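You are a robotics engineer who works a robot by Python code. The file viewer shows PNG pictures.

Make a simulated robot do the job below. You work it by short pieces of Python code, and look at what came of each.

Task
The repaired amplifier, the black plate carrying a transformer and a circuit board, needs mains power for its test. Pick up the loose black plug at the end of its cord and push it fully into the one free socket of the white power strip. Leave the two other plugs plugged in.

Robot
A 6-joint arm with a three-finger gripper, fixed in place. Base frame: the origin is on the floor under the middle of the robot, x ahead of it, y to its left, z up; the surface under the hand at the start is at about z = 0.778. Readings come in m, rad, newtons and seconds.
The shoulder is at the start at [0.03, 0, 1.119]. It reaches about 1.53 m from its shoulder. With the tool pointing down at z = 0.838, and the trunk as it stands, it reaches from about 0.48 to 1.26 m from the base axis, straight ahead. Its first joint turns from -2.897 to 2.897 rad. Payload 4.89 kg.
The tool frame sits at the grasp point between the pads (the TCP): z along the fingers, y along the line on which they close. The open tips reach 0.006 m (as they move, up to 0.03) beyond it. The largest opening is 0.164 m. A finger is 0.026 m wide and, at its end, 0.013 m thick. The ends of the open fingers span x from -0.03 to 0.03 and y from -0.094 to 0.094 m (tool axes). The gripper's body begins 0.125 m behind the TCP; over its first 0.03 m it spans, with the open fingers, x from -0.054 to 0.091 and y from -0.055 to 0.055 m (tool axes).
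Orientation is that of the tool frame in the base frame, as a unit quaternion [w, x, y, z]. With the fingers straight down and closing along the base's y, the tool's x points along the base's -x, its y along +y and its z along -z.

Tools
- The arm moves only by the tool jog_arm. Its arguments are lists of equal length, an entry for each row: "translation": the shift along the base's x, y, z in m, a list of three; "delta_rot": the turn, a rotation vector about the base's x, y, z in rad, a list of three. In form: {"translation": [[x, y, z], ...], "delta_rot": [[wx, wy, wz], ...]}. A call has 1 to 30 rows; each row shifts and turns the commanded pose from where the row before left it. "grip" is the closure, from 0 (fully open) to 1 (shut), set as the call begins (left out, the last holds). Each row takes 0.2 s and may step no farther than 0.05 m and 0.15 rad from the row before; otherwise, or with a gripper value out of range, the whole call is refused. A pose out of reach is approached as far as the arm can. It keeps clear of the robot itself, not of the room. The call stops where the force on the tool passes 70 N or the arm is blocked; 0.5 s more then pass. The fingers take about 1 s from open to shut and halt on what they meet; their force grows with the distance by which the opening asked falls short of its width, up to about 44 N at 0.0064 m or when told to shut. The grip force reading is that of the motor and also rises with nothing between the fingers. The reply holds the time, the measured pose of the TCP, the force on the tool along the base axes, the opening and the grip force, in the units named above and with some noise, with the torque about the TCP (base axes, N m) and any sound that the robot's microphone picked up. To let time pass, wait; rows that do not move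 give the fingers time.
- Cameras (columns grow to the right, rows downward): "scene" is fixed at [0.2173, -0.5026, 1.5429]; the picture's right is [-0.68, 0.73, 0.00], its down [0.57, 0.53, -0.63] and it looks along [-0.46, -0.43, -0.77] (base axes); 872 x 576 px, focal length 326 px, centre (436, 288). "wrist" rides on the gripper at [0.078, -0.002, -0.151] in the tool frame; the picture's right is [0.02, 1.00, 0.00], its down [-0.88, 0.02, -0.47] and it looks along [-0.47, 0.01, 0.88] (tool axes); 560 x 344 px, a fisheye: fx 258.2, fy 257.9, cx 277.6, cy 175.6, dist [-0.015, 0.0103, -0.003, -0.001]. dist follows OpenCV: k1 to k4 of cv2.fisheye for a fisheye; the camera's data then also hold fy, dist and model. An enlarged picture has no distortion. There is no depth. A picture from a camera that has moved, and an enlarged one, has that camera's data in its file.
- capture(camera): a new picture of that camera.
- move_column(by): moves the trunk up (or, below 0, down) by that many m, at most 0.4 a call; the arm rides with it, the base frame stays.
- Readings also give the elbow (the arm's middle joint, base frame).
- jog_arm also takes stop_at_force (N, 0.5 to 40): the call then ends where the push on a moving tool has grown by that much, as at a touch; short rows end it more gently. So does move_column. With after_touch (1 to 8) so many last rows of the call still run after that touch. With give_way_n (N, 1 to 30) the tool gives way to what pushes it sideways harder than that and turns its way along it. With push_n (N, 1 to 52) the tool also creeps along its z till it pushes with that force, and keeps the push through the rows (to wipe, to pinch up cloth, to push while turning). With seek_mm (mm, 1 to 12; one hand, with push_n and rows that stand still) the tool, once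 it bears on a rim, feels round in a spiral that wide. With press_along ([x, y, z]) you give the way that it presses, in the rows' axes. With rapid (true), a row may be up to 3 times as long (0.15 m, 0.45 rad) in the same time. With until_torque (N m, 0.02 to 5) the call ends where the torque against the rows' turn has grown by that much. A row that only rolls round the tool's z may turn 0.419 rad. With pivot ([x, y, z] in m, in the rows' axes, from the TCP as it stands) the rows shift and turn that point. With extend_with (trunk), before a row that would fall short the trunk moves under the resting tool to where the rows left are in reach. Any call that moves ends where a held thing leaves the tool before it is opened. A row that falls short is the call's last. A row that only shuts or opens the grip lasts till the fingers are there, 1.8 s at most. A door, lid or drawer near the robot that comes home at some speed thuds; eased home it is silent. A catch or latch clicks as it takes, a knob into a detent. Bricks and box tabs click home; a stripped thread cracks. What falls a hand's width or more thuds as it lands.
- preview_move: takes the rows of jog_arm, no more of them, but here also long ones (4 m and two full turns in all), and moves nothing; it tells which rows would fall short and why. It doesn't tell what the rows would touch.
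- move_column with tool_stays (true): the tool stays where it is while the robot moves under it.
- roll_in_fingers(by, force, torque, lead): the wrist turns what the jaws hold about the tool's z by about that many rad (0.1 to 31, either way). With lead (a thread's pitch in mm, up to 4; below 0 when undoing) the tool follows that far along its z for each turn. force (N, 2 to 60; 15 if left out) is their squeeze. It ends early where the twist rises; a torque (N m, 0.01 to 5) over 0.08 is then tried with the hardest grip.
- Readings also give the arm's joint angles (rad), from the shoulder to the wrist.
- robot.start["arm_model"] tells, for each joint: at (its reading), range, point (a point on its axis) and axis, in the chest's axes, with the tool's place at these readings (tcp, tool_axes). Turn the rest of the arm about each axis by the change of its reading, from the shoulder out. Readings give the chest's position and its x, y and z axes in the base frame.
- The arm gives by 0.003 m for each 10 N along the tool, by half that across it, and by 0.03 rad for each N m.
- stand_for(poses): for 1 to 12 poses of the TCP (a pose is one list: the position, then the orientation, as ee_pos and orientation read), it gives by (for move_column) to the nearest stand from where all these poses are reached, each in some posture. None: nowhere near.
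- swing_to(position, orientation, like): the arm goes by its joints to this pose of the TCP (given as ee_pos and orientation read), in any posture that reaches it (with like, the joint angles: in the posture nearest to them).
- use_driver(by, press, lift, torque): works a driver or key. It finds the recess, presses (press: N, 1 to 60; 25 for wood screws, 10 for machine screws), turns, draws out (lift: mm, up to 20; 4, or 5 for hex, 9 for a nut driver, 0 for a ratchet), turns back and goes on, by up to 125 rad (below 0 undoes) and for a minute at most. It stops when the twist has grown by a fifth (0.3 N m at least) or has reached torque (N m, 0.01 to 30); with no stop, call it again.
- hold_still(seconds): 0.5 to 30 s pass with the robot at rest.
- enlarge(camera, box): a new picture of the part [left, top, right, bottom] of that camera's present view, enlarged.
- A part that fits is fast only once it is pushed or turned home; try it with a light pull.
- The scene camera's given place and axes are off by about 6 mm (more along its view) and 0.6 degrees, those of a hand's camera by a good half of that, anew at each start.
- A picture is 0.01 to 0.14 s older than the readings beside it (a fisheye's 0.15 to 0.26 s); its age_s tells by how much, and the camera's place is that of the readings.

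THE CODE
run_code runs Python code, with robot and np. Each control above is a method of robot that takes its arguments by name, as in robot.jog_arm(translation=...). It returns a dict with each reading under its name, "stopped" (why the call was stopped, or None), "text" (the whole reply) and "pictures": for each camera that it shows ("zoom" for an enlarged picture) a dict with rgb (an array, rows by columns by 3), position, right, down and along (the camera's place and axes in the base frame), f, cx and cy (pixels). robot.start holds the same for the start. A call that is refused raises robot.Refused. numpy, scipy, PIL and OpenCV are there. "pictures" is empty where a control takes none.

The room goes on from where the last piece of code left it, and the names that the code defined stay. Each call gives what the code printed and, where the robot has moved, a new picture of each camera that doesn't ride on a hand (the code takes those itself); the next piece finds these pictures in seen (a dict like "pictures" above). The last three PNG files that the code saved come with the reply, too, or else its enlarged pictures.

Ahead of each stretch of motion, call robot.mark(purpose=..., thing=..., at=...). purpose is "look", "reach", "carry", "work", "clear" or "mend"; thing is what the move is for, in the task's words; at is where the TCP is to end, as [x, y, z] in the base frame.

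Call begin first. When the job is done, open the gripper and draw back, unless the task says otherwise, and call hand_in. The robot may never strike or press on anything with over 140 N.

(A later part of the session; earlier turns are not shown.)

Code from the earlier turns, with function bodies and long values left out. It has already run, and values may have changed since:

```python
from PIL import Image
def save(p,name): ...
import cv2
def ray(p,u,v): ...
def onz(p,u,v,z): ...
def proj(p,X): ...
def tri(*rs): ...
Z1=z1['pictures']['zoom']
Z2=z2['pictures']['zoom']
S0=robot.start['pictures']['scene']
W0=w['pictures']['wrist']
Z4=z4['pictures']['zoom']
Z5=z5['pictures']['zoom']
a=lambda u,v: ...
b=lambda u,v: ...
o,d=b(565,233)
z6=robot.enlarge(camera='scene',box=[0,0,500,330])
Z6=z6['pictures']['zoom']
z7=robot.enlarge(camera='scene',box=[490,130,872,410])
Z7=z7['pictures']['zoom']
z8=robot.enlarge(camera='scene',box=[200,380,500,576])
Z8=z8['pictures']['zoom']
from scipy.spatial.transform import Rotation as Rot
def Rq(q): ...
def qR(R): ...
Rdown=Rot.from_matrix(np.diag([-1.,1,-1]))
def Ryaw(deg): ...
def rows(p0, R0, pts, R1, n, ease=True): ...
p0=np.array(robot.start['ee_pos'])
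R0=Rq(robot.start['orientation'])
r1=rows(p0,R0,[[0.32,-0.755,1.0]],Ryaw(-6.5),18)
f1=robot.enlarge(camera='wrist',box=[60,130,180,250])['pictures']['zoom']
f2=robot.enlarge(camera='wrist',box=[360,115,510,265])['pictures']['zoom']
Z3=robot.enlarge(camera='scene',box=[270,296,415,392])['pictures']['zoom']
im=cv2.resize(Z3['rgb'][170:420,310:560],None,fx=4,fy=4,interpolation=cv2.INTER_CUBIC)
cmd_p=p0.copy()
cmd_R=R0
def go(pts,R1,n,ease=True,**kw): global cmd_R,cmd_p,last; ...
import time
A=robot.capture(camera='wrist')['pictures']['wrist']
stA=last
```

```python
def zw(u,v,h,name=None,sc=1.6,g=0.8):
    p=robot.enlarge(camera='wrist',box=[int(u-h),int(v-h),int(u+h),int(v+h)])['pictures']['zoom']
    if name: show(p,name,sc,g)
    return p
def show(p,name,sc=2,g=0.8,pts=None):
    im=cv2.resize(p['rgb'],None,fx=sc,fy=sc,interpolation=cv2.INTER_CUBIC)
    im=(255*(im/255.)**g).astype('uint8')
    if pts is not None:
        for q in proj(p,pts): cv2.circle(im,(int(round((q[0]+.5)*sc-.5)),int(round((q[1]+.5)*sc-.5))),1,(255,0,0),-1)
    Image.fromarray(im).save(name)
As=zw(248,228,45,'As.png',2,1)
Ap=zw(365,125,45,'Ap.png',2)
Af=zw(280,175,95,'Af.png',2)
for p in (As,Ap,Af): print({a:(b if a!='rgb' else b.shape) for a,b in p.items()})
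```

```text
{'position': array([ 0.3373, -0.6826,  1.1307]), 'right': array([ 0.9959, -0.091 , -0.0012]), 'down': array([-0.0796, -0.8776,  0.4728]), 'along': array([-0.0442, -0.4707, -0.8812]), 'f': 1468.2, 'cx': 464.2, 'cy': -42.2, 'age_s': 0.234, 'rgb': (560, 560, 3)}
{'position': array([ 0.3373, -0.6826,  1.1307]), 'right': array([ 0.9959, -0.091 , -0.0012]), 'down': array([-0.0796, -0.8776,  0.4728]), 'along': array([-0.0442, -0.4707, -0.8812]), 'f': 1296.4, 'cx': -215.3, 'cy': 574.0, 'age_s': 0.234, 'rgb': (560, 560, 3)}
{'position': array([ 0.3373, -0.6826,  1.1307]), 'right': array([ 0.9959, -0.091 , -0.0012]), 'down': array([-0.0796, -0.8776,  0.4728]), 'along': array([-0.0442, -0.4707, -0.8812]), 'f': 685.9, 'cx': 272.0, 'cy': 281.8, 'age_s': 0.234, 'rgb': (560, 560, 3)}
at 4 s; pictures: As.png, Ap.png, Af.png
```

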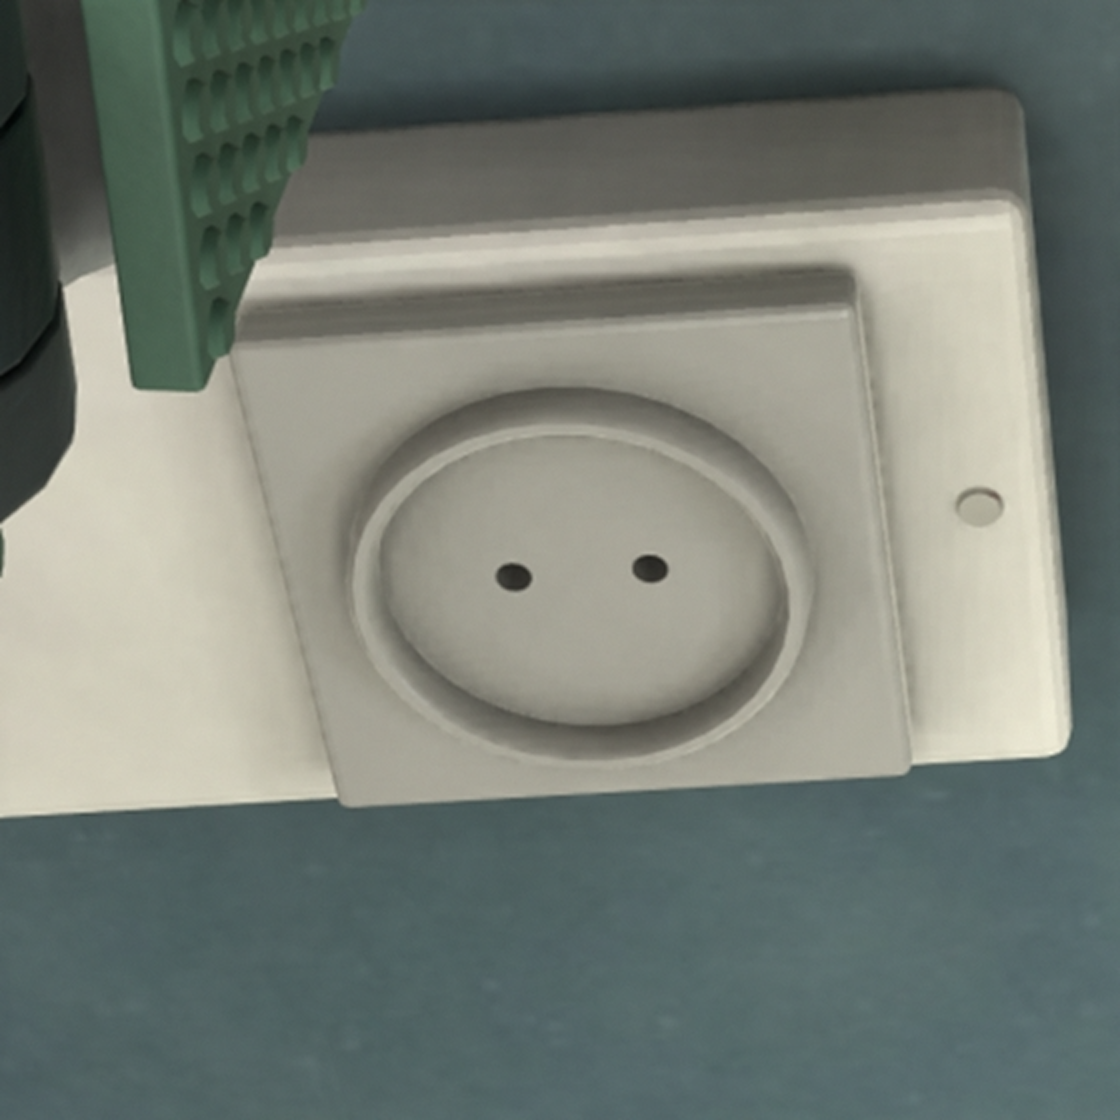

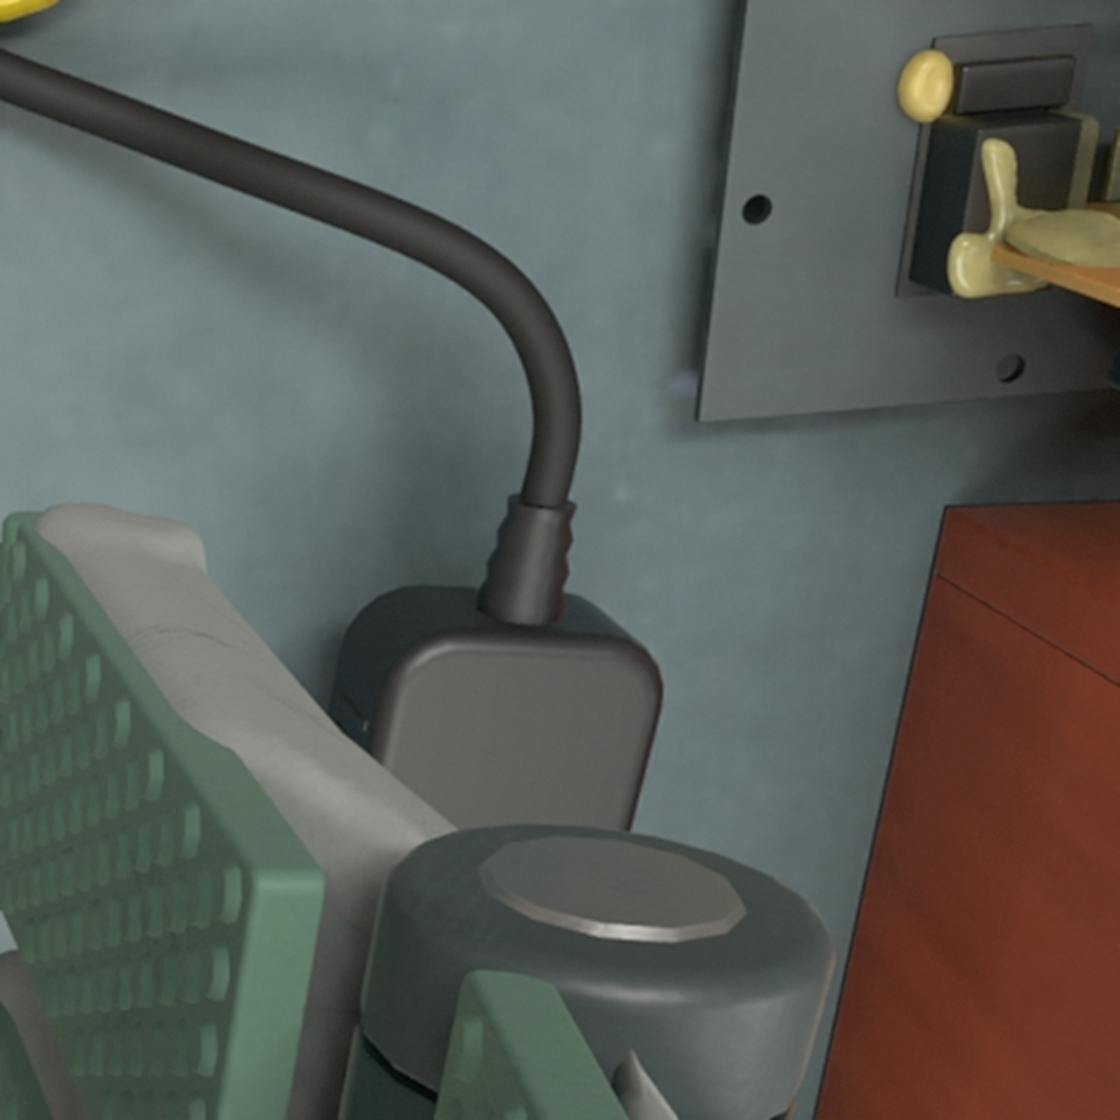

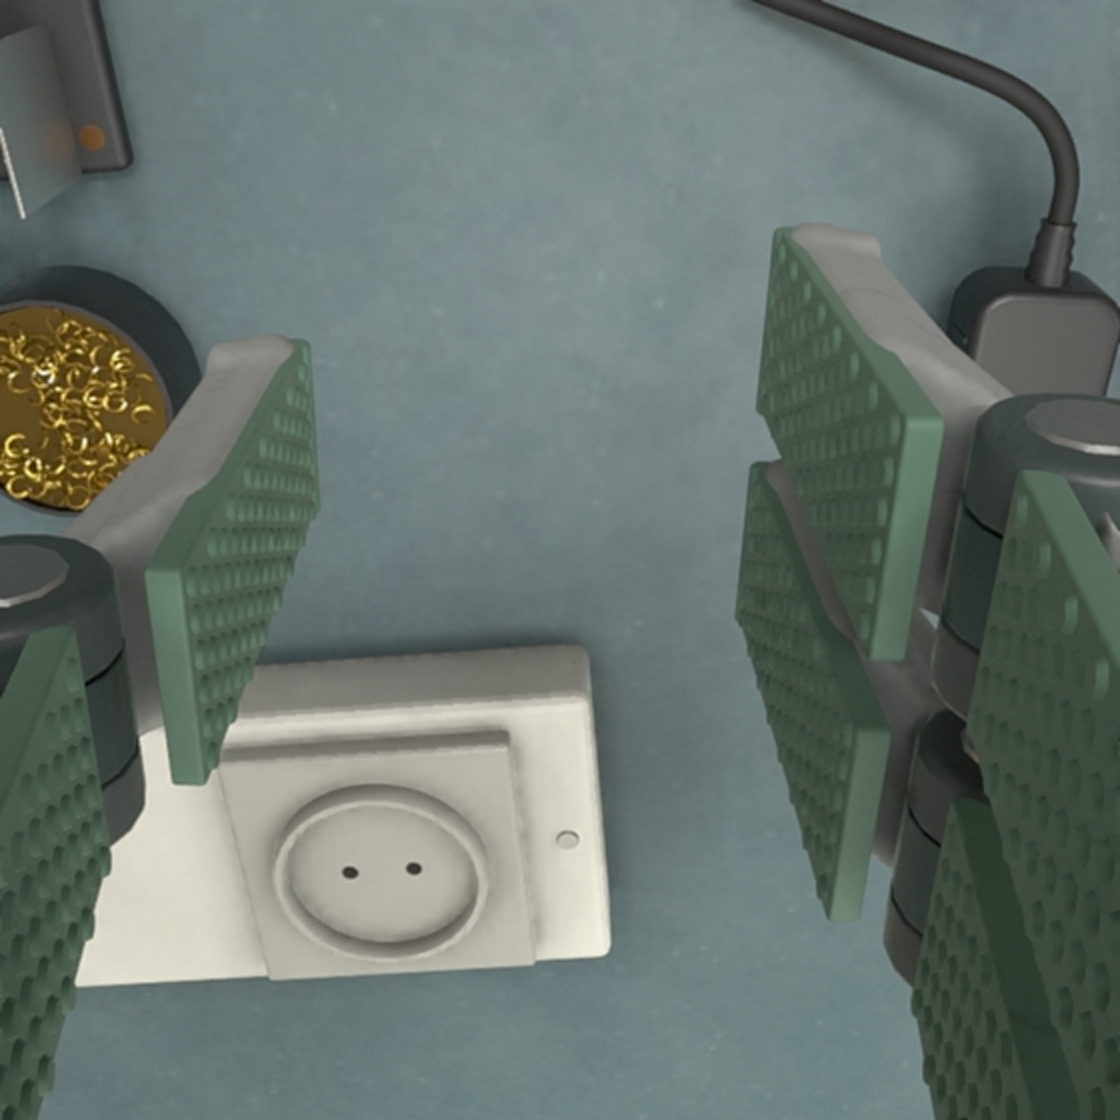

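```python
def r2(p,u,v,sc=2): return ray(p,(u+.5)/sc-.5,(v+.5)/sc-.5)
def z2_(p,u,v,z,sc=2): o,d=r2(p,u,v,sc); return o+d*(z-o[2])/d[2]
def tool(st,X): return Rq(st['orientation']).inv().apply(np.array(X)-st['ee_pos'])
for dz in (0.02,0.025,0.03):
    print(dz,np.array([tool(stA,z2_(Af,*q,stA['ee_pos'][2]-dz)) for q in [(310,342),(318,515),(776,230),(757,410),(752,464),(736,618),(208,350),(880,240)]]))
print('knuckle',[tool(stA,z2_(Ap,835,960,stA['ee_pos'][2]+h)) for h in (0.03,0.04,0.05)])
print('holes',tri(r2(As,514,577),ray(Z2,344,267)),tri(r2(As,650,568),ray(Z2,300,302)))
print('screw',tri(r2(As,980,508),ray(Z2,200,399)))
print('boot',tri(r2(Ap,543,503),a(508,690)) if callable(a) else '')
print('plate corner',tri(r2(Ap,699,420),ray(Z1,304,475)))
print('box corner',tri(r2(Ap,945,507),ray(Z5,668,561)))
print('box top far',tri(r2(A,862,522),ray(Z5,372,242)))
print('box top near',z2_(A,912,320,0.93),z2_(A,912,320,0.92))
for z in (0.815,0.82,0.825):
    h1=z2_(As,514,577,z);h2=z2_(As,650,568,z);print(z,h1,h2,np.linalg.norm(h1-h2))
    print([z2_(As,*q,z) for q in [(232,348),(853,312),(910,772),(341,806)]])
```

```text
0.02 [[ 0.0186 -0.0322  0.02  ]
 [-0.0063 -0.0325  0.0201]
 [ 0.0345  0.0266  0.0199]
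 [ 0.0105  0.0266  0.0199]
 [ 0.0027  0.0266  0.02  ]
 [-0.0214  0.0266  0.02  ]
 [ 0.0172 -0.0455  0.02  ]
 [ 0.0335  0.0397  0.0199]]
0.025 [[ 0.0169 -0.033   0.025 ]
 [-0.0088 -0.0334  0.0251]
 [ 0.0332  0.0275  0.0249]
 [ 0.0086  0.0274  0.025 ]
 [ 0.0005  0.0275  0.025 ]
 [-0.0244  0.0275  0.025 ]
 [ 0.0155 -0.0467  0.025 ]
 [ 0.0322  0.041   0.0249]]
0.03 [[ 0.0152 -0.0339  0.03  ]
 [-0.0113 -0.0343  0.0301]
 [ 0.032   0.0284  0.0299]
 [ 0.0066  0.0283  0.03  ]
 [-0.0017  0.0284  0.03  ]
 [-0.0273  0.0283  0.03  ]
 [ 0.0137 -0.048   0.03  ]
 [ 0.0309  0.0423  0.0299]]
knuckle [array([ 0.0257,  0.062 , -0.0301]), array([ 0.03  ,  0.0565, -0.0401]), array([ 0.0344,  0.0511, -0.0501])]
holes (array([ 0.2553, -0.9516,  0.8149]), [0.0016576128468944668, 0.0016576128468944638]) (array([ 0.2742, -0.9522,  0.8142]), [0.001584319577191446, 0.0015843195771917385])
screw (array([ 0.3202, -0.952 ,  0.8058]), [0.001025157035851368, 0.0010251570358514076])
boot (array([ 0.4486, -0.7741,  0.8097]), [0.0009390457585017735, 0.0009390457585014726])
plate corner (array([ 0.4753, -0.7709,  0.7878]), [0.0013440910874466213, 0.0013440910874465814])
box corner (array([ 0.5129, -0.7875,  0.7815]), [0.0006808243263339872, 0.0006808243263339419])
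box top far (array([ 0.5199, -0.9618,  0.9197]), [0.014224253267510912, 0.014224253267510903])
box top near [ 0.5104 -0.7879  0.93  ] [ 0.519  -0.7932  0.92  ]
0.815 [ 0.2546 -0.9497  0.815 ] [ 0.2737 -0.9498  0.815 ] 0.019022009467844082
[array([ 0.2236, -0.9076,  0.815 ]), array([ 0.3061, -0.9092,  0.815 ]), array([ 0.306 , -0.9909,  0.815 ]), array([ 0.2227, -0.9901,  0.815 ])]
0.82 [ 0.2559 -0.9455  0.82  ] [ 0.2747 -0.9456  0.82  ] 0.01872074229223678
[array([ 0.2254, -0.904 ,  0.82  ]), array([ 0.3066, -0.9056,  0.82  ]), array([ 0.3064, -0.986 ,  0.82  ]), array([ 0.2245, -0.9852,  0.82  ])]
0.825 [ 0.2573 -0.9412  0.825 ] [ 0.2757 -0.9413  0.825 ] 0.018419475116629475
[array([ 0.2272, -0.9004,  0.825 ]), array([ 0.3071, -0.902 ,  0.825 ]), array([ 0.3069, -0.9811,  0.825 ]), array([ 0.2264, -0.9803,  0.825 ])]
at 4 s; pictures: none, as the robot has not moved
```

```python
robot.mark(purpose='reach',thing='loose black plug',at=[0.446,-0.81,0.835])
go([[0.43,-0.805,0.95],[0.445,-0.81,0.885]],Ryaw(-6.5),9,grip=0.69)
time.sleep(0.5)
B=robot.capture(camera='wrist')['pictures']['wrist'];stB=last
show(B,'wB.png',2,1)
q=proj(B,[[0.444,-0.808,0.818],[0.265,-0.95,0.815]]);print(q)
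Bp=zw(q[0][0],q[0][1]+5,60,'Bp.png',2)
Bs=zw(*q[1],45,'Bs.png',2,1)
```

```text
time: 6.4
ee_pos: [0.4459, -0.8085, 0.8856]
orientation: [-0.001, 0.746, 0.666, -0.001]
ft_force: [-0.6, -0.4, 0.0]
ft_torque: [0.0, 0.0, 0.01]
width: 0.0515
finger_force: 0.0
joint angles: [1.096, 0.754, 0.0, 2.309, -0.002, 1.573, 0.586]
elbow: [0.2148, -0.361, 1.5533]
joints allow a turn about the tool's z of: [2.269, -3.491]
trunk travel left (down, up): [-0.166, 0.224]
chest position: [0.0002, -0.0001, 1.1194]
chest axes: [[1.0, 0.0, 0.0], [0.0, 1.0, 0.0], [0.0, 0.0, 1.0]]
[[277.4201 134.7688]
 [153.7198 250.8186]]
at 6 s; pictures: scene, wB.png, Bp.png, Bs.png
```

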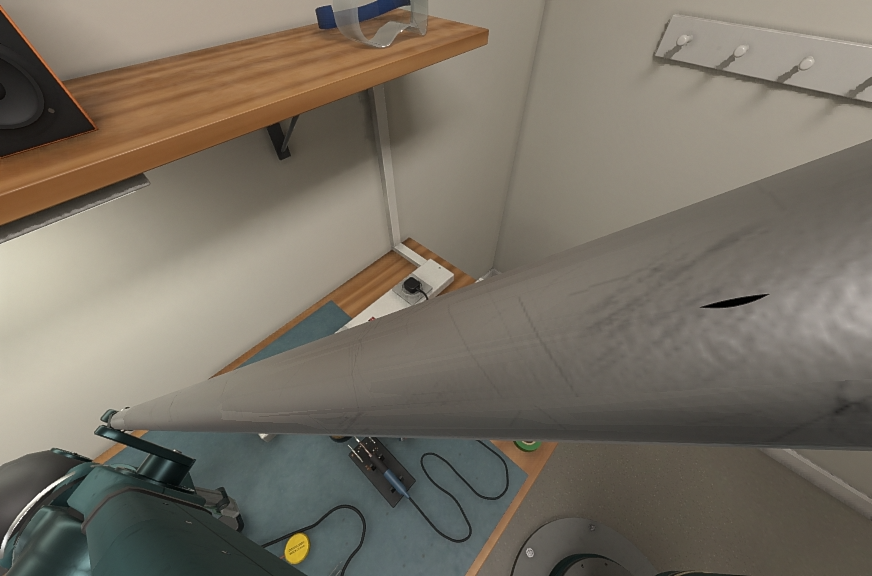

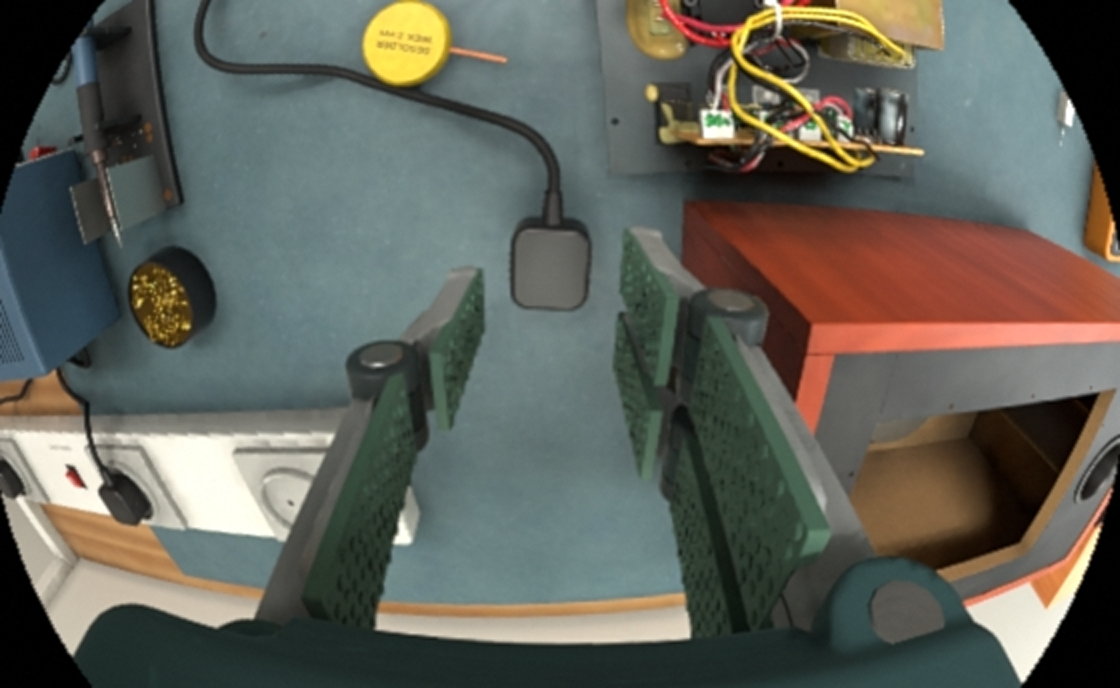

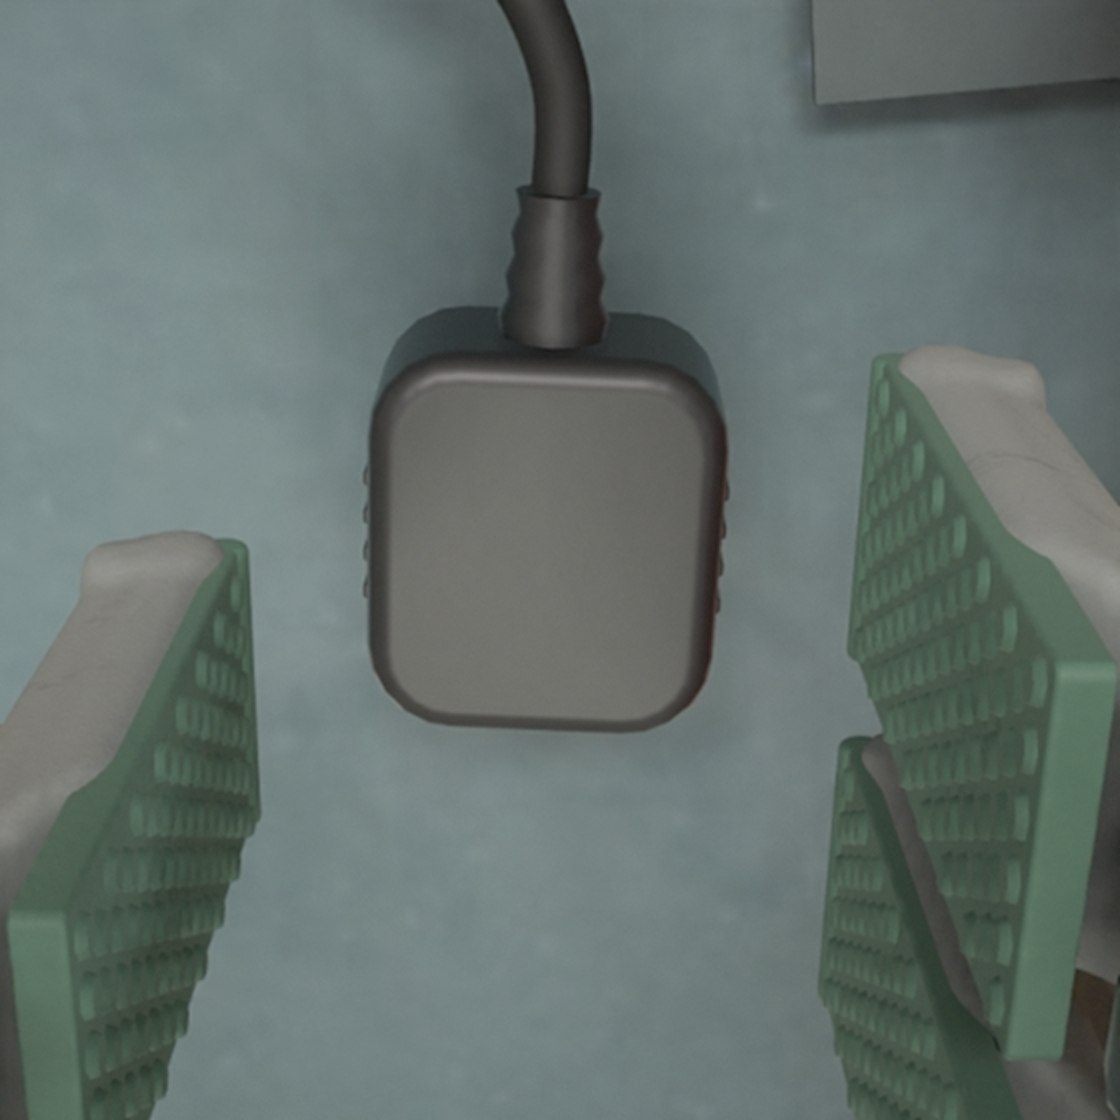

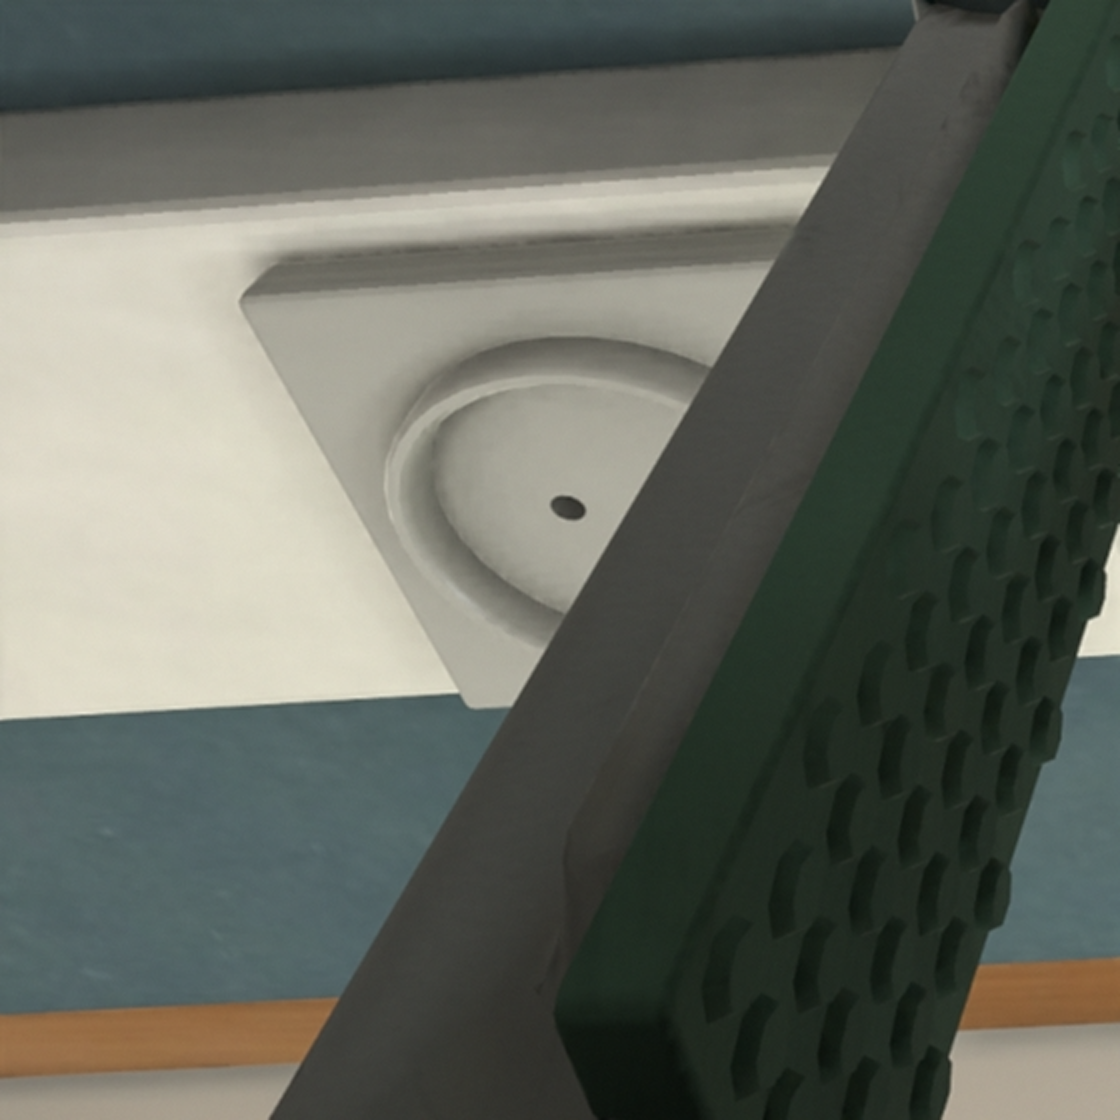

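```python
print('hole',tri(r2(As,514,577),r2(Bs,568,508)))
print('plate corner',tri(r2(As,232,348),r2(Bs,241,301)),tri(r2(As,341,806),r2(Bs,468,708)))
print('amp corner',tri(r2(Ap,699,420),r2(Bp,817,104)))
print('mat speck',tri(r2(Ap,622,492),r2(Bp,764,203)))
print('boot top',tri(r2(Ap,545,506),r2(Bp,560,197)))
print('boot root top',tri(r2(Ap,530,625),r2(Bp,552,348)))
for z in (0.816,0.818,0.82,0.822):
    E=np.array([z2_(Bp,*q,z) for q in [(369,440),(368,640),(727,450),(713,650),(450,354),(650,359),(450,726),(630,731)]])
    EA=np.array([z2_(Ap,*q,z) for q in [(662,700),(634,820)]])
    print(z,'\n',np.array([tool(stB,e) for e in np.r_[E,EA]]))
for dz in (0.028,0.03):
    print(dz,np.array([tool(stB,z2_(Bp,*q,stB['ee_pos'][2]-dz)) for q in [(247,541),(260,818),(874,356),(847,655),(839,739),(818,995)]]))
# ring height: far inner wall, top against foot
print('ring',[ (z,z2_(As,590,757,z),z2_(As,565,435,z)) for z in (0.82,0.821,0.822)], z2_(As,590,726,0.815),z2_(As,565,388,0.815))
```

```text
hole (array([ 0.2564, -0.9448,  0.8215]), [0.0005027380994988817, 0.0005027380994988952])
plate corner (array([ 0.2255, -0.9044,  0.8204]), [0.0005547969626119864, 0.0005547969626119837]) (array([ 0.2248, -0.9854,  0.8207]), [0.00061809978572697, 0.0006180997857270117])
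amp corner (array([ 0.4734, -0.7703,  0.7951]), [0.0004987726050893204, 0.0004987726050891937])
mat speck (array([ 0.4681, -0.7815,  0.7857]), [0.0005558871711220265, 0.000555887171122255])
boot top (array([ 0.4468, -0.773 ,  0.818 ]), [0.00038238103148991197, 0.00038238103149015434])
boot root top (array([ 0.4448, -0.7862,  0.8222]), [0.00026539950317009054, 0.0002653995031700761])
0.816 
 [[ 0.0105 -0.0216  0.0697]
 [-0.0109 -0.0221  0.0697]
 [ 0.0104  0.0143  0.0696]
 [-0.0112  0.0141  0.0696]
 [ 0.0194 -0.0135  0.0696]
 [ 0.0194  0.0062  0.0696]
 [-0.0205 -0.0136  0.0696]
 [-0.0206  0.0057  0.0696]
 [ 0.0113  0.0175  0.0695]
 [-0.0048  0.0175  0.0696]]
0.818 
 [[ 0.0111 -0.0215  0.0677]
 [-0.0101 -0.022   0.0677]
 [ 0.011   0.0142  0.0676]
 [-0.0104  0.0139  0.0676]
 [ 0.0199 -0.0134  0.0676]
 [ 0.0199  0.0062  0.0676]
 [-0.0196 -0.0135  0.0676]
 [-0.0197  0.0056  0.0676]
 [ 0.0119  0.0166  0.0676]
 [-0.0041  0.0166  0.0676]]
0.82 
 [[ 0.0117 -0.0213  0.0657]
 [-0.0093 -0.0218  0.0657]
 [ 0.0116  0.014   0.0656]
 [-0.0096  0.0138  0.0656]
 [ 0.0204 -0.0133  0.0656]
 [ 0.0204  0.0061  0.0656]
 [-0.0187 -0.0134  0.0656]
 [-0.0189  0.0055  0.0656]
 [ 0.0126  0.0157  0.0656]
 [-0.0033  0.0157  0.0656]]
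0.822 
 [[ 0.0123 -0.0211  0.0637]
 [-0.0085 -0.0216  0.0637]
 [ 0.0122  0.0139  0.0636]
 [-0.0088  0.0136  0.0636]
 [ 0.0209 -0.0132  0.0636]
 [ 0.0209  0.006   0.0636]
 [-0.0179 -0.0133  0.0636]
 [-0.018   0.0055  0.0636]
 [ 0.0132  0.0148  0.0636]
 [-0.0026  0.0148  0.0636]]
0.028 [[ 0.0141 -0.0285  0.0281]
 [-0.0115 -0.0285  0.0281]
 [ 0.0307  0.0223  0.0279]
 [ 0.0051  0.0223  0.0279]
 [-0.0027  0.0222  0.0279]
 [-0.0285  0.0223  0.0279]]
0.03 [[ 0.0134 -0.0288  0.0301]
 [-0.0125 -0.0288  0.0301]
 [ 0.0302  0.0226  0.0299]
 [ 0.0043  0.0226  0.0299]
 [-0.0036  0.0225  0.0299]
 [-0.0297  0.0226  0.0299]]
ring [(0.82, array([ 0.2615, -0.9791,  0.82  ]), array([ 0.2665, -0.922 ,  0.82  ])), (0.821, array([ 0.2617, -0.9781,  0.821 ]), array([ 0.2667, -0.9212,  0.821 ])), (0.822, array([ 0.262 , -0.9772,  0.822 ]), array([ 0.267 , -0.9205,  0.822 ]))] [ 0.2611 -0.9779  0.815 ] [ 0.2666 -0.9181  0.815 ]
at 6 s; pictures: none, as the robot has not moved
```

```python
from scipy.optimize import least_squares
Bf=zw(280,175,95)
# observations: name -> list of (view, ray)
obs={
'h1':[('A',r2(As,514,577)),('B',r2(Bs,568,508)),('S',ray(Z2,344,267))],
'h2':[('A',r2(As,650,568)),('S',ray(Z2,300,302))],
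'c1':[('A',r2(As,232,348)),('B',r2(Bs,241,301)),('S',ray(Z2,478,280))],
'c2':[('A',r2(As,341,806)),('B',r2(Bs,468,708)),('S',ray(Z2,362,145))],
'c3':[('A',r2(As,853,312)),('S',ray(Z2,286,441))],
'c4':[('A',r2(As,910,772)),('S',ray(Z2,172,292))],
'screw':[('A',r2(As,980,508)),('S',ray(Z2,200,399))],
'amp':[('A',r2(Ap,699,420)),('B',r2(Bp,817,104)),('S',ray(Z1,304,475))],
'speck':[('A',r2(Ap,622,492)),('B',r2(Bp,764,203)),('S',a(410,820))],
'boot':[('A',r2(Ap,543,503)),('B',r2(Bp,559,191)),('S',a(508,690)),('0',b(765,500))],
'top':[('B',r2(Bp,545,556)),('S',a(345,358)),('0',b(400,558))],
'rib1':[('S',a(526,164)),('0',b(345,411)),('B',r2(Bp,366,592))],
'rib4':[('S',a(568,272)),('0',b(463,423)),('B',r2(Bp,366,480)),('A',r2(Ap,366,726))],
'box':[('A',r2(Ap,945,507)),('S',ray(Z5,668,561))],
}
views={'0':robot.start,'A':stA,'B':stB}
fing=[(r2(Bp,*q),np.array(t)) for q,t in [((247,541),(0.013,-1)),((260,818),(-0.013,-1)),((874,356),(0.03,1)),((847,655),(0.004,1)),((839,739),(-0.004,1)),((818,995),(-0.03,1))]]
def corr(x,v,r,vl):
    o,d=r
    if v=='S': return o+x[6:9],Rot.from_rotvec(x[9:12]).apply(d)
    R=Rq(views[v]['orientation']);i=14+6*vl.index(v)
    return o+R.apply(x[0:3])+x[i:i+3],Rot.from_rotvec(R.apply(x[3:6])+x[i+3:i+6]).apply(d)
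def BA():
    vl=list(views);names=list(obs);n0=14+6*len(vl)
    X0=np.concatenate([tri(*[r for _,r in obs[k]])[0] for k in names])
    def res(x):
        r=[x[0:3]/0.003,x[3:6]/0.005,x[6:9]/0.006,x[9:12]/0.009,[(x[12]-0.0295)/0.001,(x[13]-0.0511)/0.0005]]
        for i in range(len(vl)): r+= [x[14+6*i:17+6*i]/0.0003,x[17+6*i:20+6*i]/0.001]
        P=dict(zip(names,x[n0:].reshape(-1,3)))
        for k in names:
            for v,ry in obs[k]:
                o,d=corr(x,v,ry,vl);r.append(np.cross(P[k]-o,d)/(0.0002 if k[0]=='h' else 0.0005))
        for ry,t in fing:
            o,d=corr(x,'B',ry,vl);i=14+6*vl.index('B')
            X=np.array(stB['ee_pos'])+x[i:i+3]+Rq(stB['orientation']).apply([t[0],t[1]*x[13]/2,x[12]])
            r.append(np.cross(X-o,d)/0.0006)
        return np.concatenate(r)
    s=least_squares(res,np.r_[np.zeros(12),0.03,0.051,np.zeros(n0-14),X0],x_scale=0.001)
    sd=np.sqrt(np.diag(np.linalg.inv(s.jac.T@s.jac)))
    print('cost',2*s.cost,'wrist',s.x[:6],'scene',s.x[6:12],s.x[12:14]);print(s.x[14:n0].reshape(-1,6))
    P=dict(zip(names,s.x[n0:].reshape(-1,3)))
    for k,e in zip(names,sd[n0:].reshape(-1,3)): print(k,P[k],e)
    return s.x,P,vl
xs,P,vl=BA()
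print(np.linalg.norm(P['h1']-P['h2']))
print(tool(stB,P['top']))
for v,c in (('0',W0),('A',A),('B',B)): print(tool(views[v],c['position']))
# side face of plug in the start wrist view: plane through rib foot
n=Ryaw(-6.5).apply([0,1,0])
for nm,q,off in [('bottom edge',(480,252),-0.0175),('pin tip',(556,120),-0.0095),('pin2 tip',(566,229),0.0095)]:
    o,d=corr(xs,'0',b(*q),vl);X=o+d*((P['top']+off*n-o)@n)/(d@n);print(nm,X,X-P['top'])
```

```text
cost 32.24691133979103 wrist [ 0.0009  0.0031  0.0003  0.0021 -0.0083 -0.0026] scene [ 0.0037 -0.0043 -0.0044  0.0025 -0.0049 -0.0089] [0.0293 0.0512]
[[ 0.      0.      0.     -0.0001 -0.0003  0.0001]
 [-0.0001 -0.      0.0001 -0.0005  0.0007  0.0003]
 [ 0.0001  0.     -0.0001  0.0004 -0.0007 -0.0003]]
h1 [ 0.2587 -0.9479  0.8224] [0.0008 0.0011 0.0021]
h2 [ 0.2773 -0.9487  0.8215] [0.0008 0.0014 0.0025]
c1 [ 0.227  -0.9074  0.8203] [0.001  0.0011 0.0022]
c2 [ 0.2273 -0.9882  0.8222] [0.0011 0.0015 0.0023]
c3 [ 0.3085 -0.9084  0.8195] [0.0007 0.0021 0.0035]
c4 [ 0.3089 -0.9894  0.821 ] [0.0008 0.0024 0.0032]
screw [ 0.3225 -0.9483  0.8137] [0.0007 0.0023 0.0035]
amp [ 0.4765 -0.7723  0.792 ] [0.0008 0.001  0.003 ]
speck [ 0.4709 -0.7836  0.7841] [0.0008 0.001  0.0031]
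boot [ 0.4496 -0.7745  0.8155] [0.0006 0.0008 0.0023]
top [ 0.4451 -0.8076  0.8249] [0.0006 0.0009 0.0023]
rib1 [ 0.4266 -0.8112  0.8209] [0.0005 0.0009 0.0022]
rib4 [ 0.4282 -0.7995  0.821 ] [0.0005 0.0008 0.0022]
box [ 0.5163 -0.7908  0.7801] [0.0031 0.0025 0.007 ]
0.018659986982264697
[ 0.0008 -0.0007  0.0607]
[ 0.0794 -0.0021 -0.1511]
[ 0.0776 -0.0031 -0.1501]
[ 0.0763 -0.0033 -0.1513]
bottom edge [ 0.4278 -0.8051  0.8025] [-0.0173  0.0025 -0.0224]
pin tip [ 0.4357 -0.8067  0.782 ] [-0.0095  0.001  -0.0429]
pin2 tip [ 0.4545 -0.8091  0.7822] [ 0.0094 -0.0014 -0.0427]
at 6 s; pictures: 030_zoom.png
```

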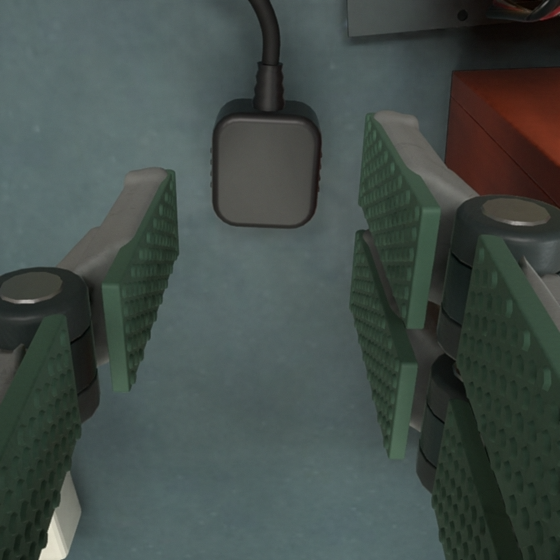

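```python
robot.mark(purpose='reach',thing='loose black plug',at=[0.4444,-0.8092,0.839])
go([[0.4444,-0.8092,0.839]],Ryaw(-7.0),6,stop_at_force=6)
stC=last
if last['stopped'] is None:
    last=robot.jog_arm(translation=[[0,0,0]],delta_rot=[[0,0,0]],grip=1.0);print(last['text'])
time.sleep(0.4)
stD=last
D=robot.capture(camera='wrist')['pictures']['wrist'];show(D,'wD.png',2,1)
Dp=zw(277,160,60,'Dp.png',2)
print(last['joint angles'],last['ee_pos'],last['orientation'])
```

```text
time: 8.7
ee_pos: [0.4446, -0.8105, 0.838]
orientation: [0.0, 0.749, 0.663, -0.001]
ft_force: [0.7, 1.0, -0.6]
ft_torque: [-0.01, 0.03, -0.01]
width: 0.0515
finger_force: 0.1
joint angles: [1.096, 0.808, 0.0, 2.37, -0.002, 1.573, 0.595]
elbow: [0.2275, -0.3812, 1.5276]
joints allow a turn about the tool's z of: [2.269, -3.491]
trunk travel left (down, up): [-0.166, 0.224]
chest position: [0.0002, -0.0002, 1.1193]
chest axes: [[1.0, 0.0, 0.0], [0.0, 1.0, 0.0001], [0.0, -0.0001, 1.0]]
time: 9.7
ee_pos: [0.4453, -0.809, 0.8394]
orientation: [0.0, 0.749, 0.663, -0.001]
ft_force: [-0.4, 0.0, -0.4]
mean force: [-0.02, -0.14, 0.17]
ft_torque: [-0.03, -0.01, -0.01]
width: 0.0366
finger_force: 43.4
joint angles: [1.096, 0.808, 0.0, 2.37, 0.0, 1.573, 0.595]
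elbow: [0.2259, -0.3813, 1.5294]
joints allow a turn about the tool's z of: [2.269, -3.491]
trunk travel left (down, up): [-0.166, 0.224]
chest position: [0.0002, -0.0001, 1.1193]
chest axes: [[1.0, 0.0, 0.0], [0.0, 1.0, 0.0], [0.0, 0.0, 1.0]]
[1.096, 0.808, 0.0, 2.37, 0.0, 1.573, 0.595] [0.4453, -0.809, 0.8394] [0.0, 0.749, 0.663, -0.001]
at 10 s; pictures: scene, wD.png, Dp.png
```

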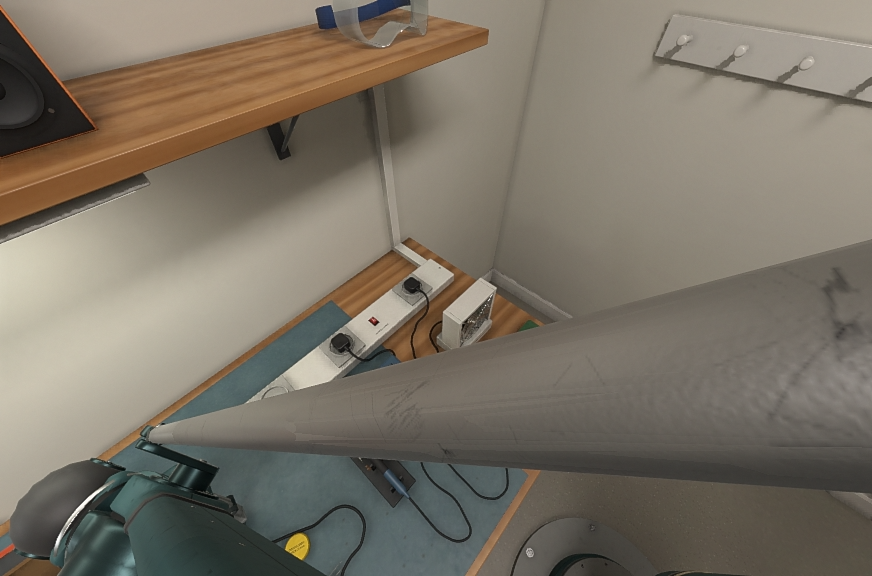

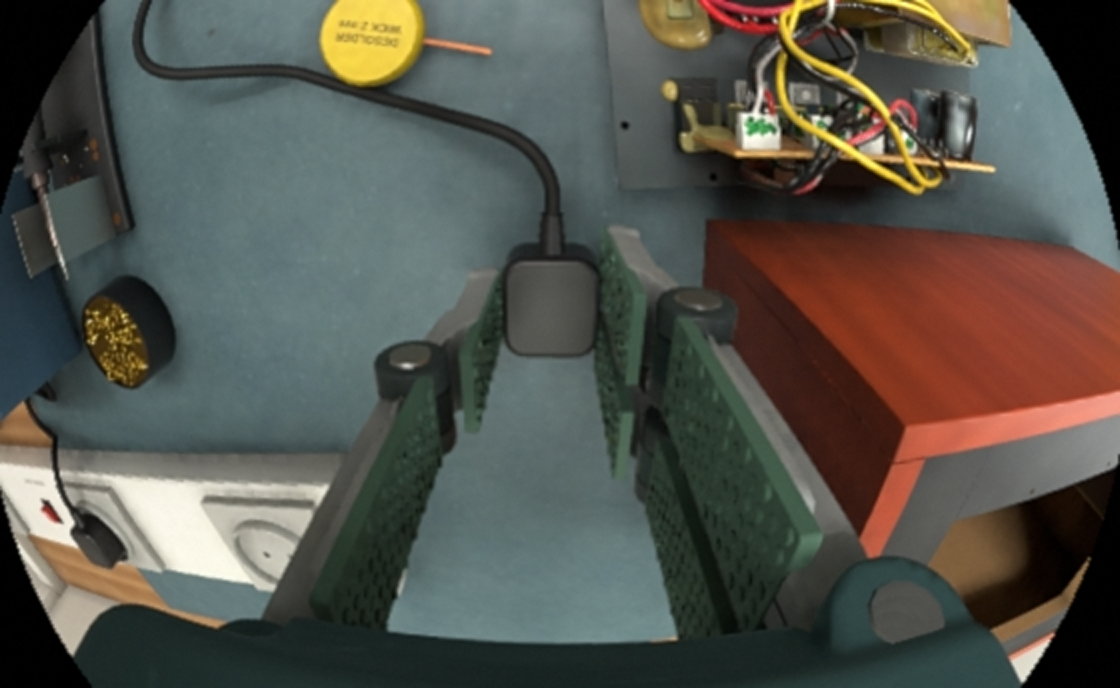

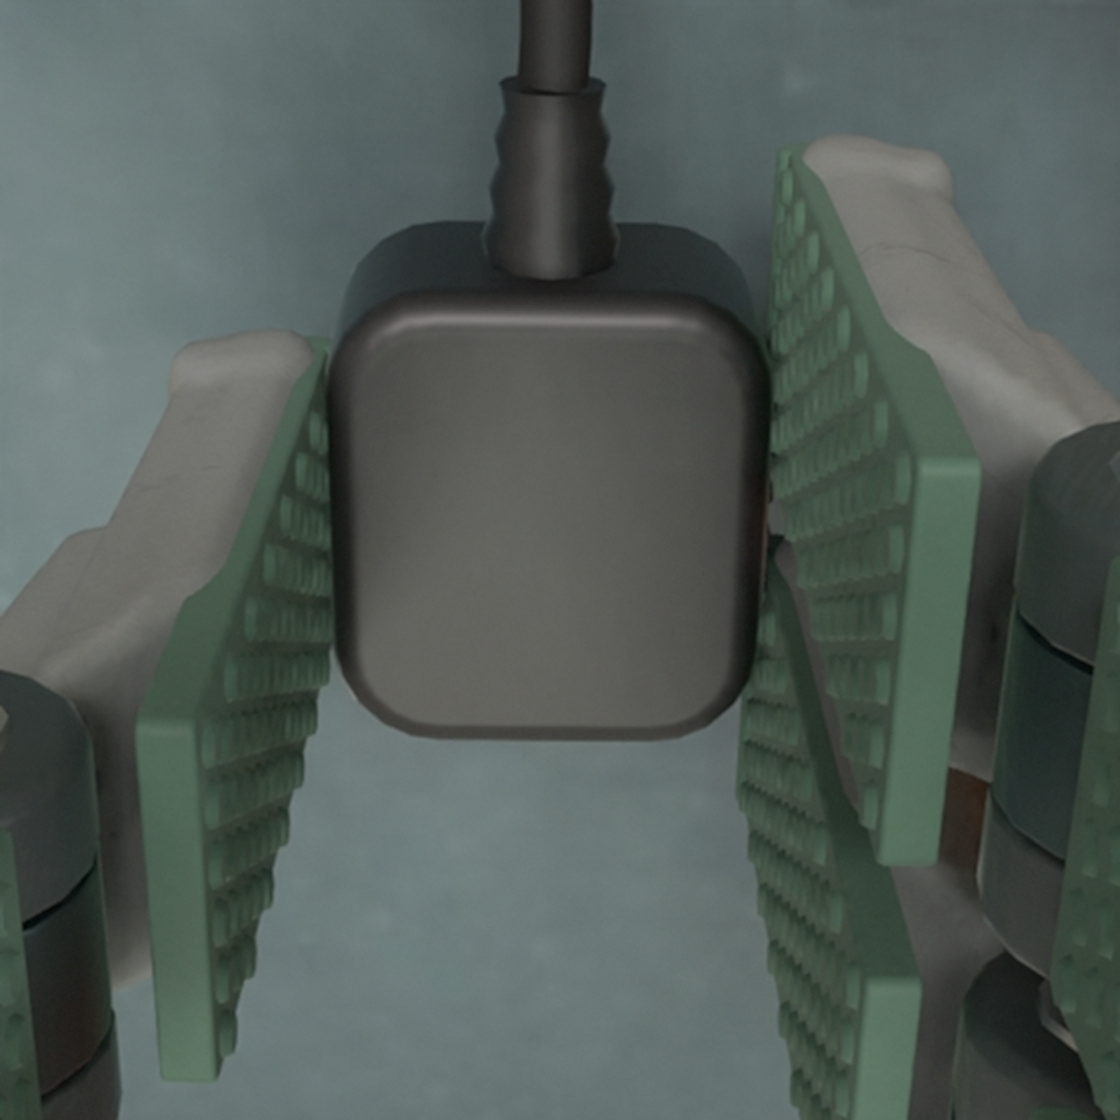

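```python
q=proj(D,[[0.262,-0.948,0.82]]);Ds=zw(*q[0],45,'Ds.png',2,1)
Z40=None
cord=[z2_(A,*q,z) for q,z in [((737,232),0.812),((735,200),0.812),((690,172),0.805),((620,143),0.795),((560,118),0.785),((490,106),0.783),((455,70),0.783),((460,30),0.783),((500,3),0.783)]]
cord+=[onz(W0,*q,0.783) for q in [(236,278),(247,285),(256,294),(254,305),(243,308),(231,308)]]
cord=np.array(cord);print(cord,np.linalg.norm(np.diff(cord,axis=0),axis=1).sum())
print('need',np.linalg.norm(cord[-1]-[0.268,-0.915,0.90]))
print('wick',z2_(A,632,110,0.79),'tweezers',onz(W0,235,280,0.782),onz(W0,240,301,0.782))
Dt=zw(250,45,45,'Dt.png',1.5,1)
```

```text
[[ 0.4485 -0.7744  0.812 ]
 [ 0.4467 -0.7525  0.812 ]
 [ 0.4183 -0.7345  0.805 ]
 [ 0.3752 -0.7147  0.795 ]
 [ 0.3384 -0.6959  0.785 ]
 [ 0.2937 -0.6828  0.783 ]
 [ 0.2735 -0.6549  0.783 ]
 [ 0.2798 -0.6278  0.783 ]
 [ 0.3075 -0.6129  0.783 ]
 [ 0.3361 -0.616   0.783 ]
 [ 0.365  -0.5885  0.783 ]
 [ 0.4068 -0.5656  0.783 ]
 [ 0.4668 -0.5739  0.783 ]
 [ 0.4877 -0.6086  0.783 ]
 [ 0.4923 -0.6463  0.783 ]] 0.5429248388746865
need 0.36906356916014554
wick [ 0.385  -0.6935  0.79  ] tweezers [ 0.3464 -0.6197  0.782 ] [ 0.4495 -0.6147  0.782 ]
at 10 s; pictures: Ds.png, Dt.png
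```

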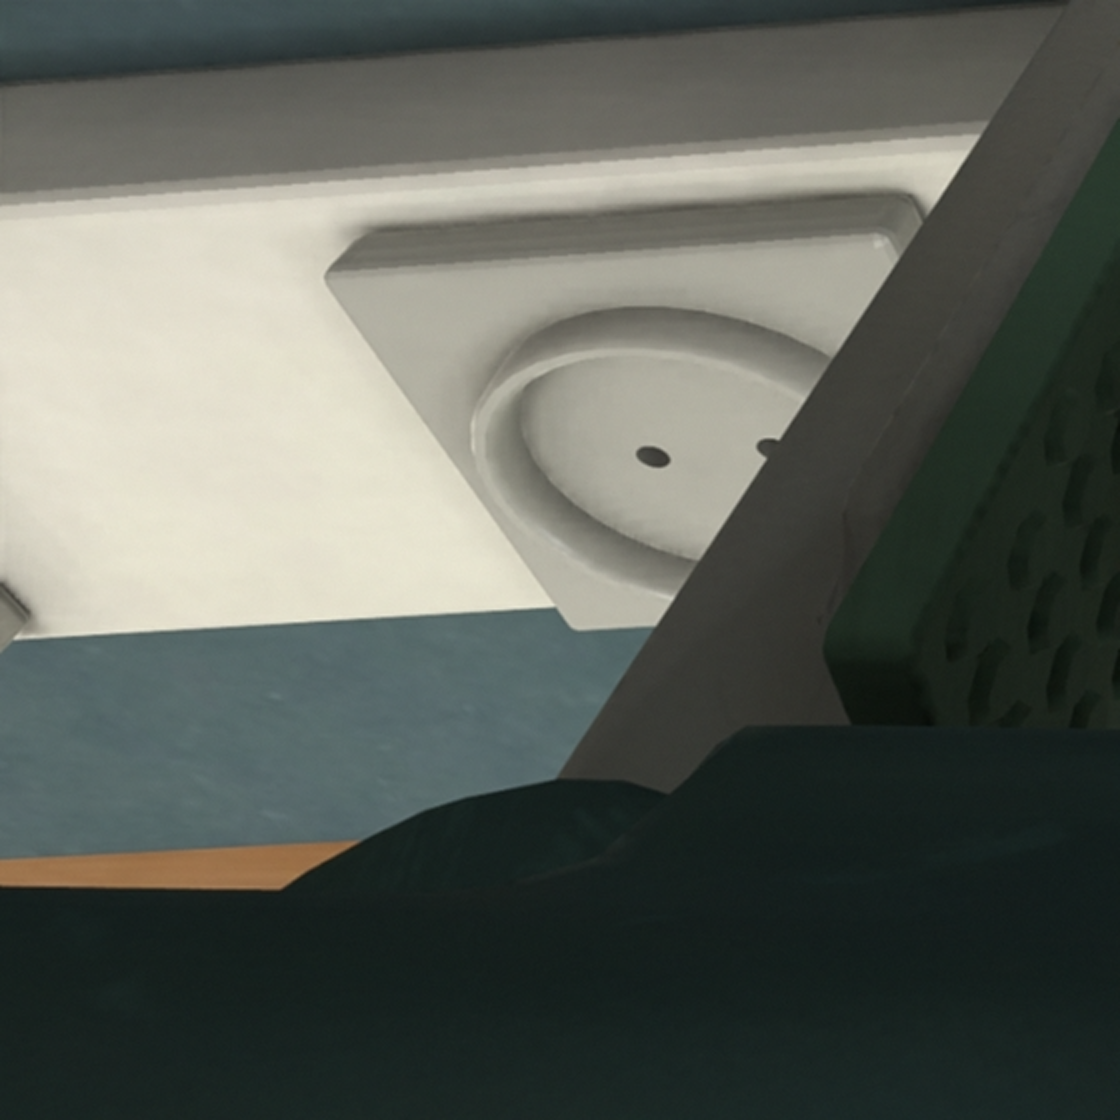

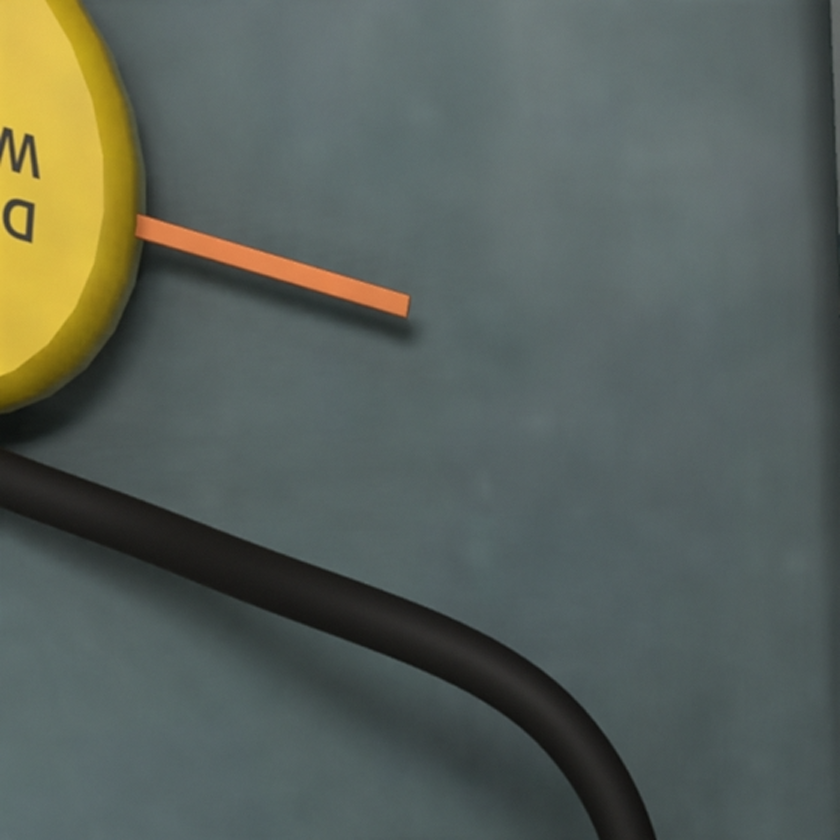

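```python
cmdD=(cmd_p.copy(),cmd_R)
robot.mark(purpose='carry',thing='loose black plug',at=[0.268,-0.948,0.882])
go([[0.442,-0.809,0.905],[0.32,-0.81,0.91],[0.282,-0.875,0.902]],Ryaw(-1.0),12)
stE=last;cmdE=(cmd_p.copy(),cmd_R)
time.sleep(0.5)
E=robot.capture(camera='wrist')['pictures']['wrist'];show(E,'wE.png',2,1)
q=proj(E,[[0.265,-0.947,0.82]]);print(q)
Es=zw(*q[0],45,'Es.png',2,1)
Ep=zw(277,160,60,'Ep.png',2)
```

```text
time: 12.6
ee_pos: [0.2826, -0.8747, 0.9019]
orientation: [0.002, 0.715, 0.7, -0.002]
ft_force: [-0.2, -0.9, -0.2]
ft_torque: [0.0, -0.02, -0.03]
width: 0.0366
finger_force: 43.5
joint angles: [1.288, 0.733, 0.0, 2.288, -0.003, 1.564, 0.302]
elbow: [0.1382, -0.3803, 1.5579]
joints allow a turn about the tool's z of: [2.618, -3.316]
trunk travel left (down, up): [-0.166, 0.224]
chest position: [0.0002, -0.0001, 1.1193]
chest axes: [[1.0, -0.0001, 0.0], [0.0001, 1.0, 0.0], [0.0, 0.0, 1.0]]
[[260.8944 194.0263]]
at 13 s; pictures: scene, wE.png, Es.png, Ep.png
```

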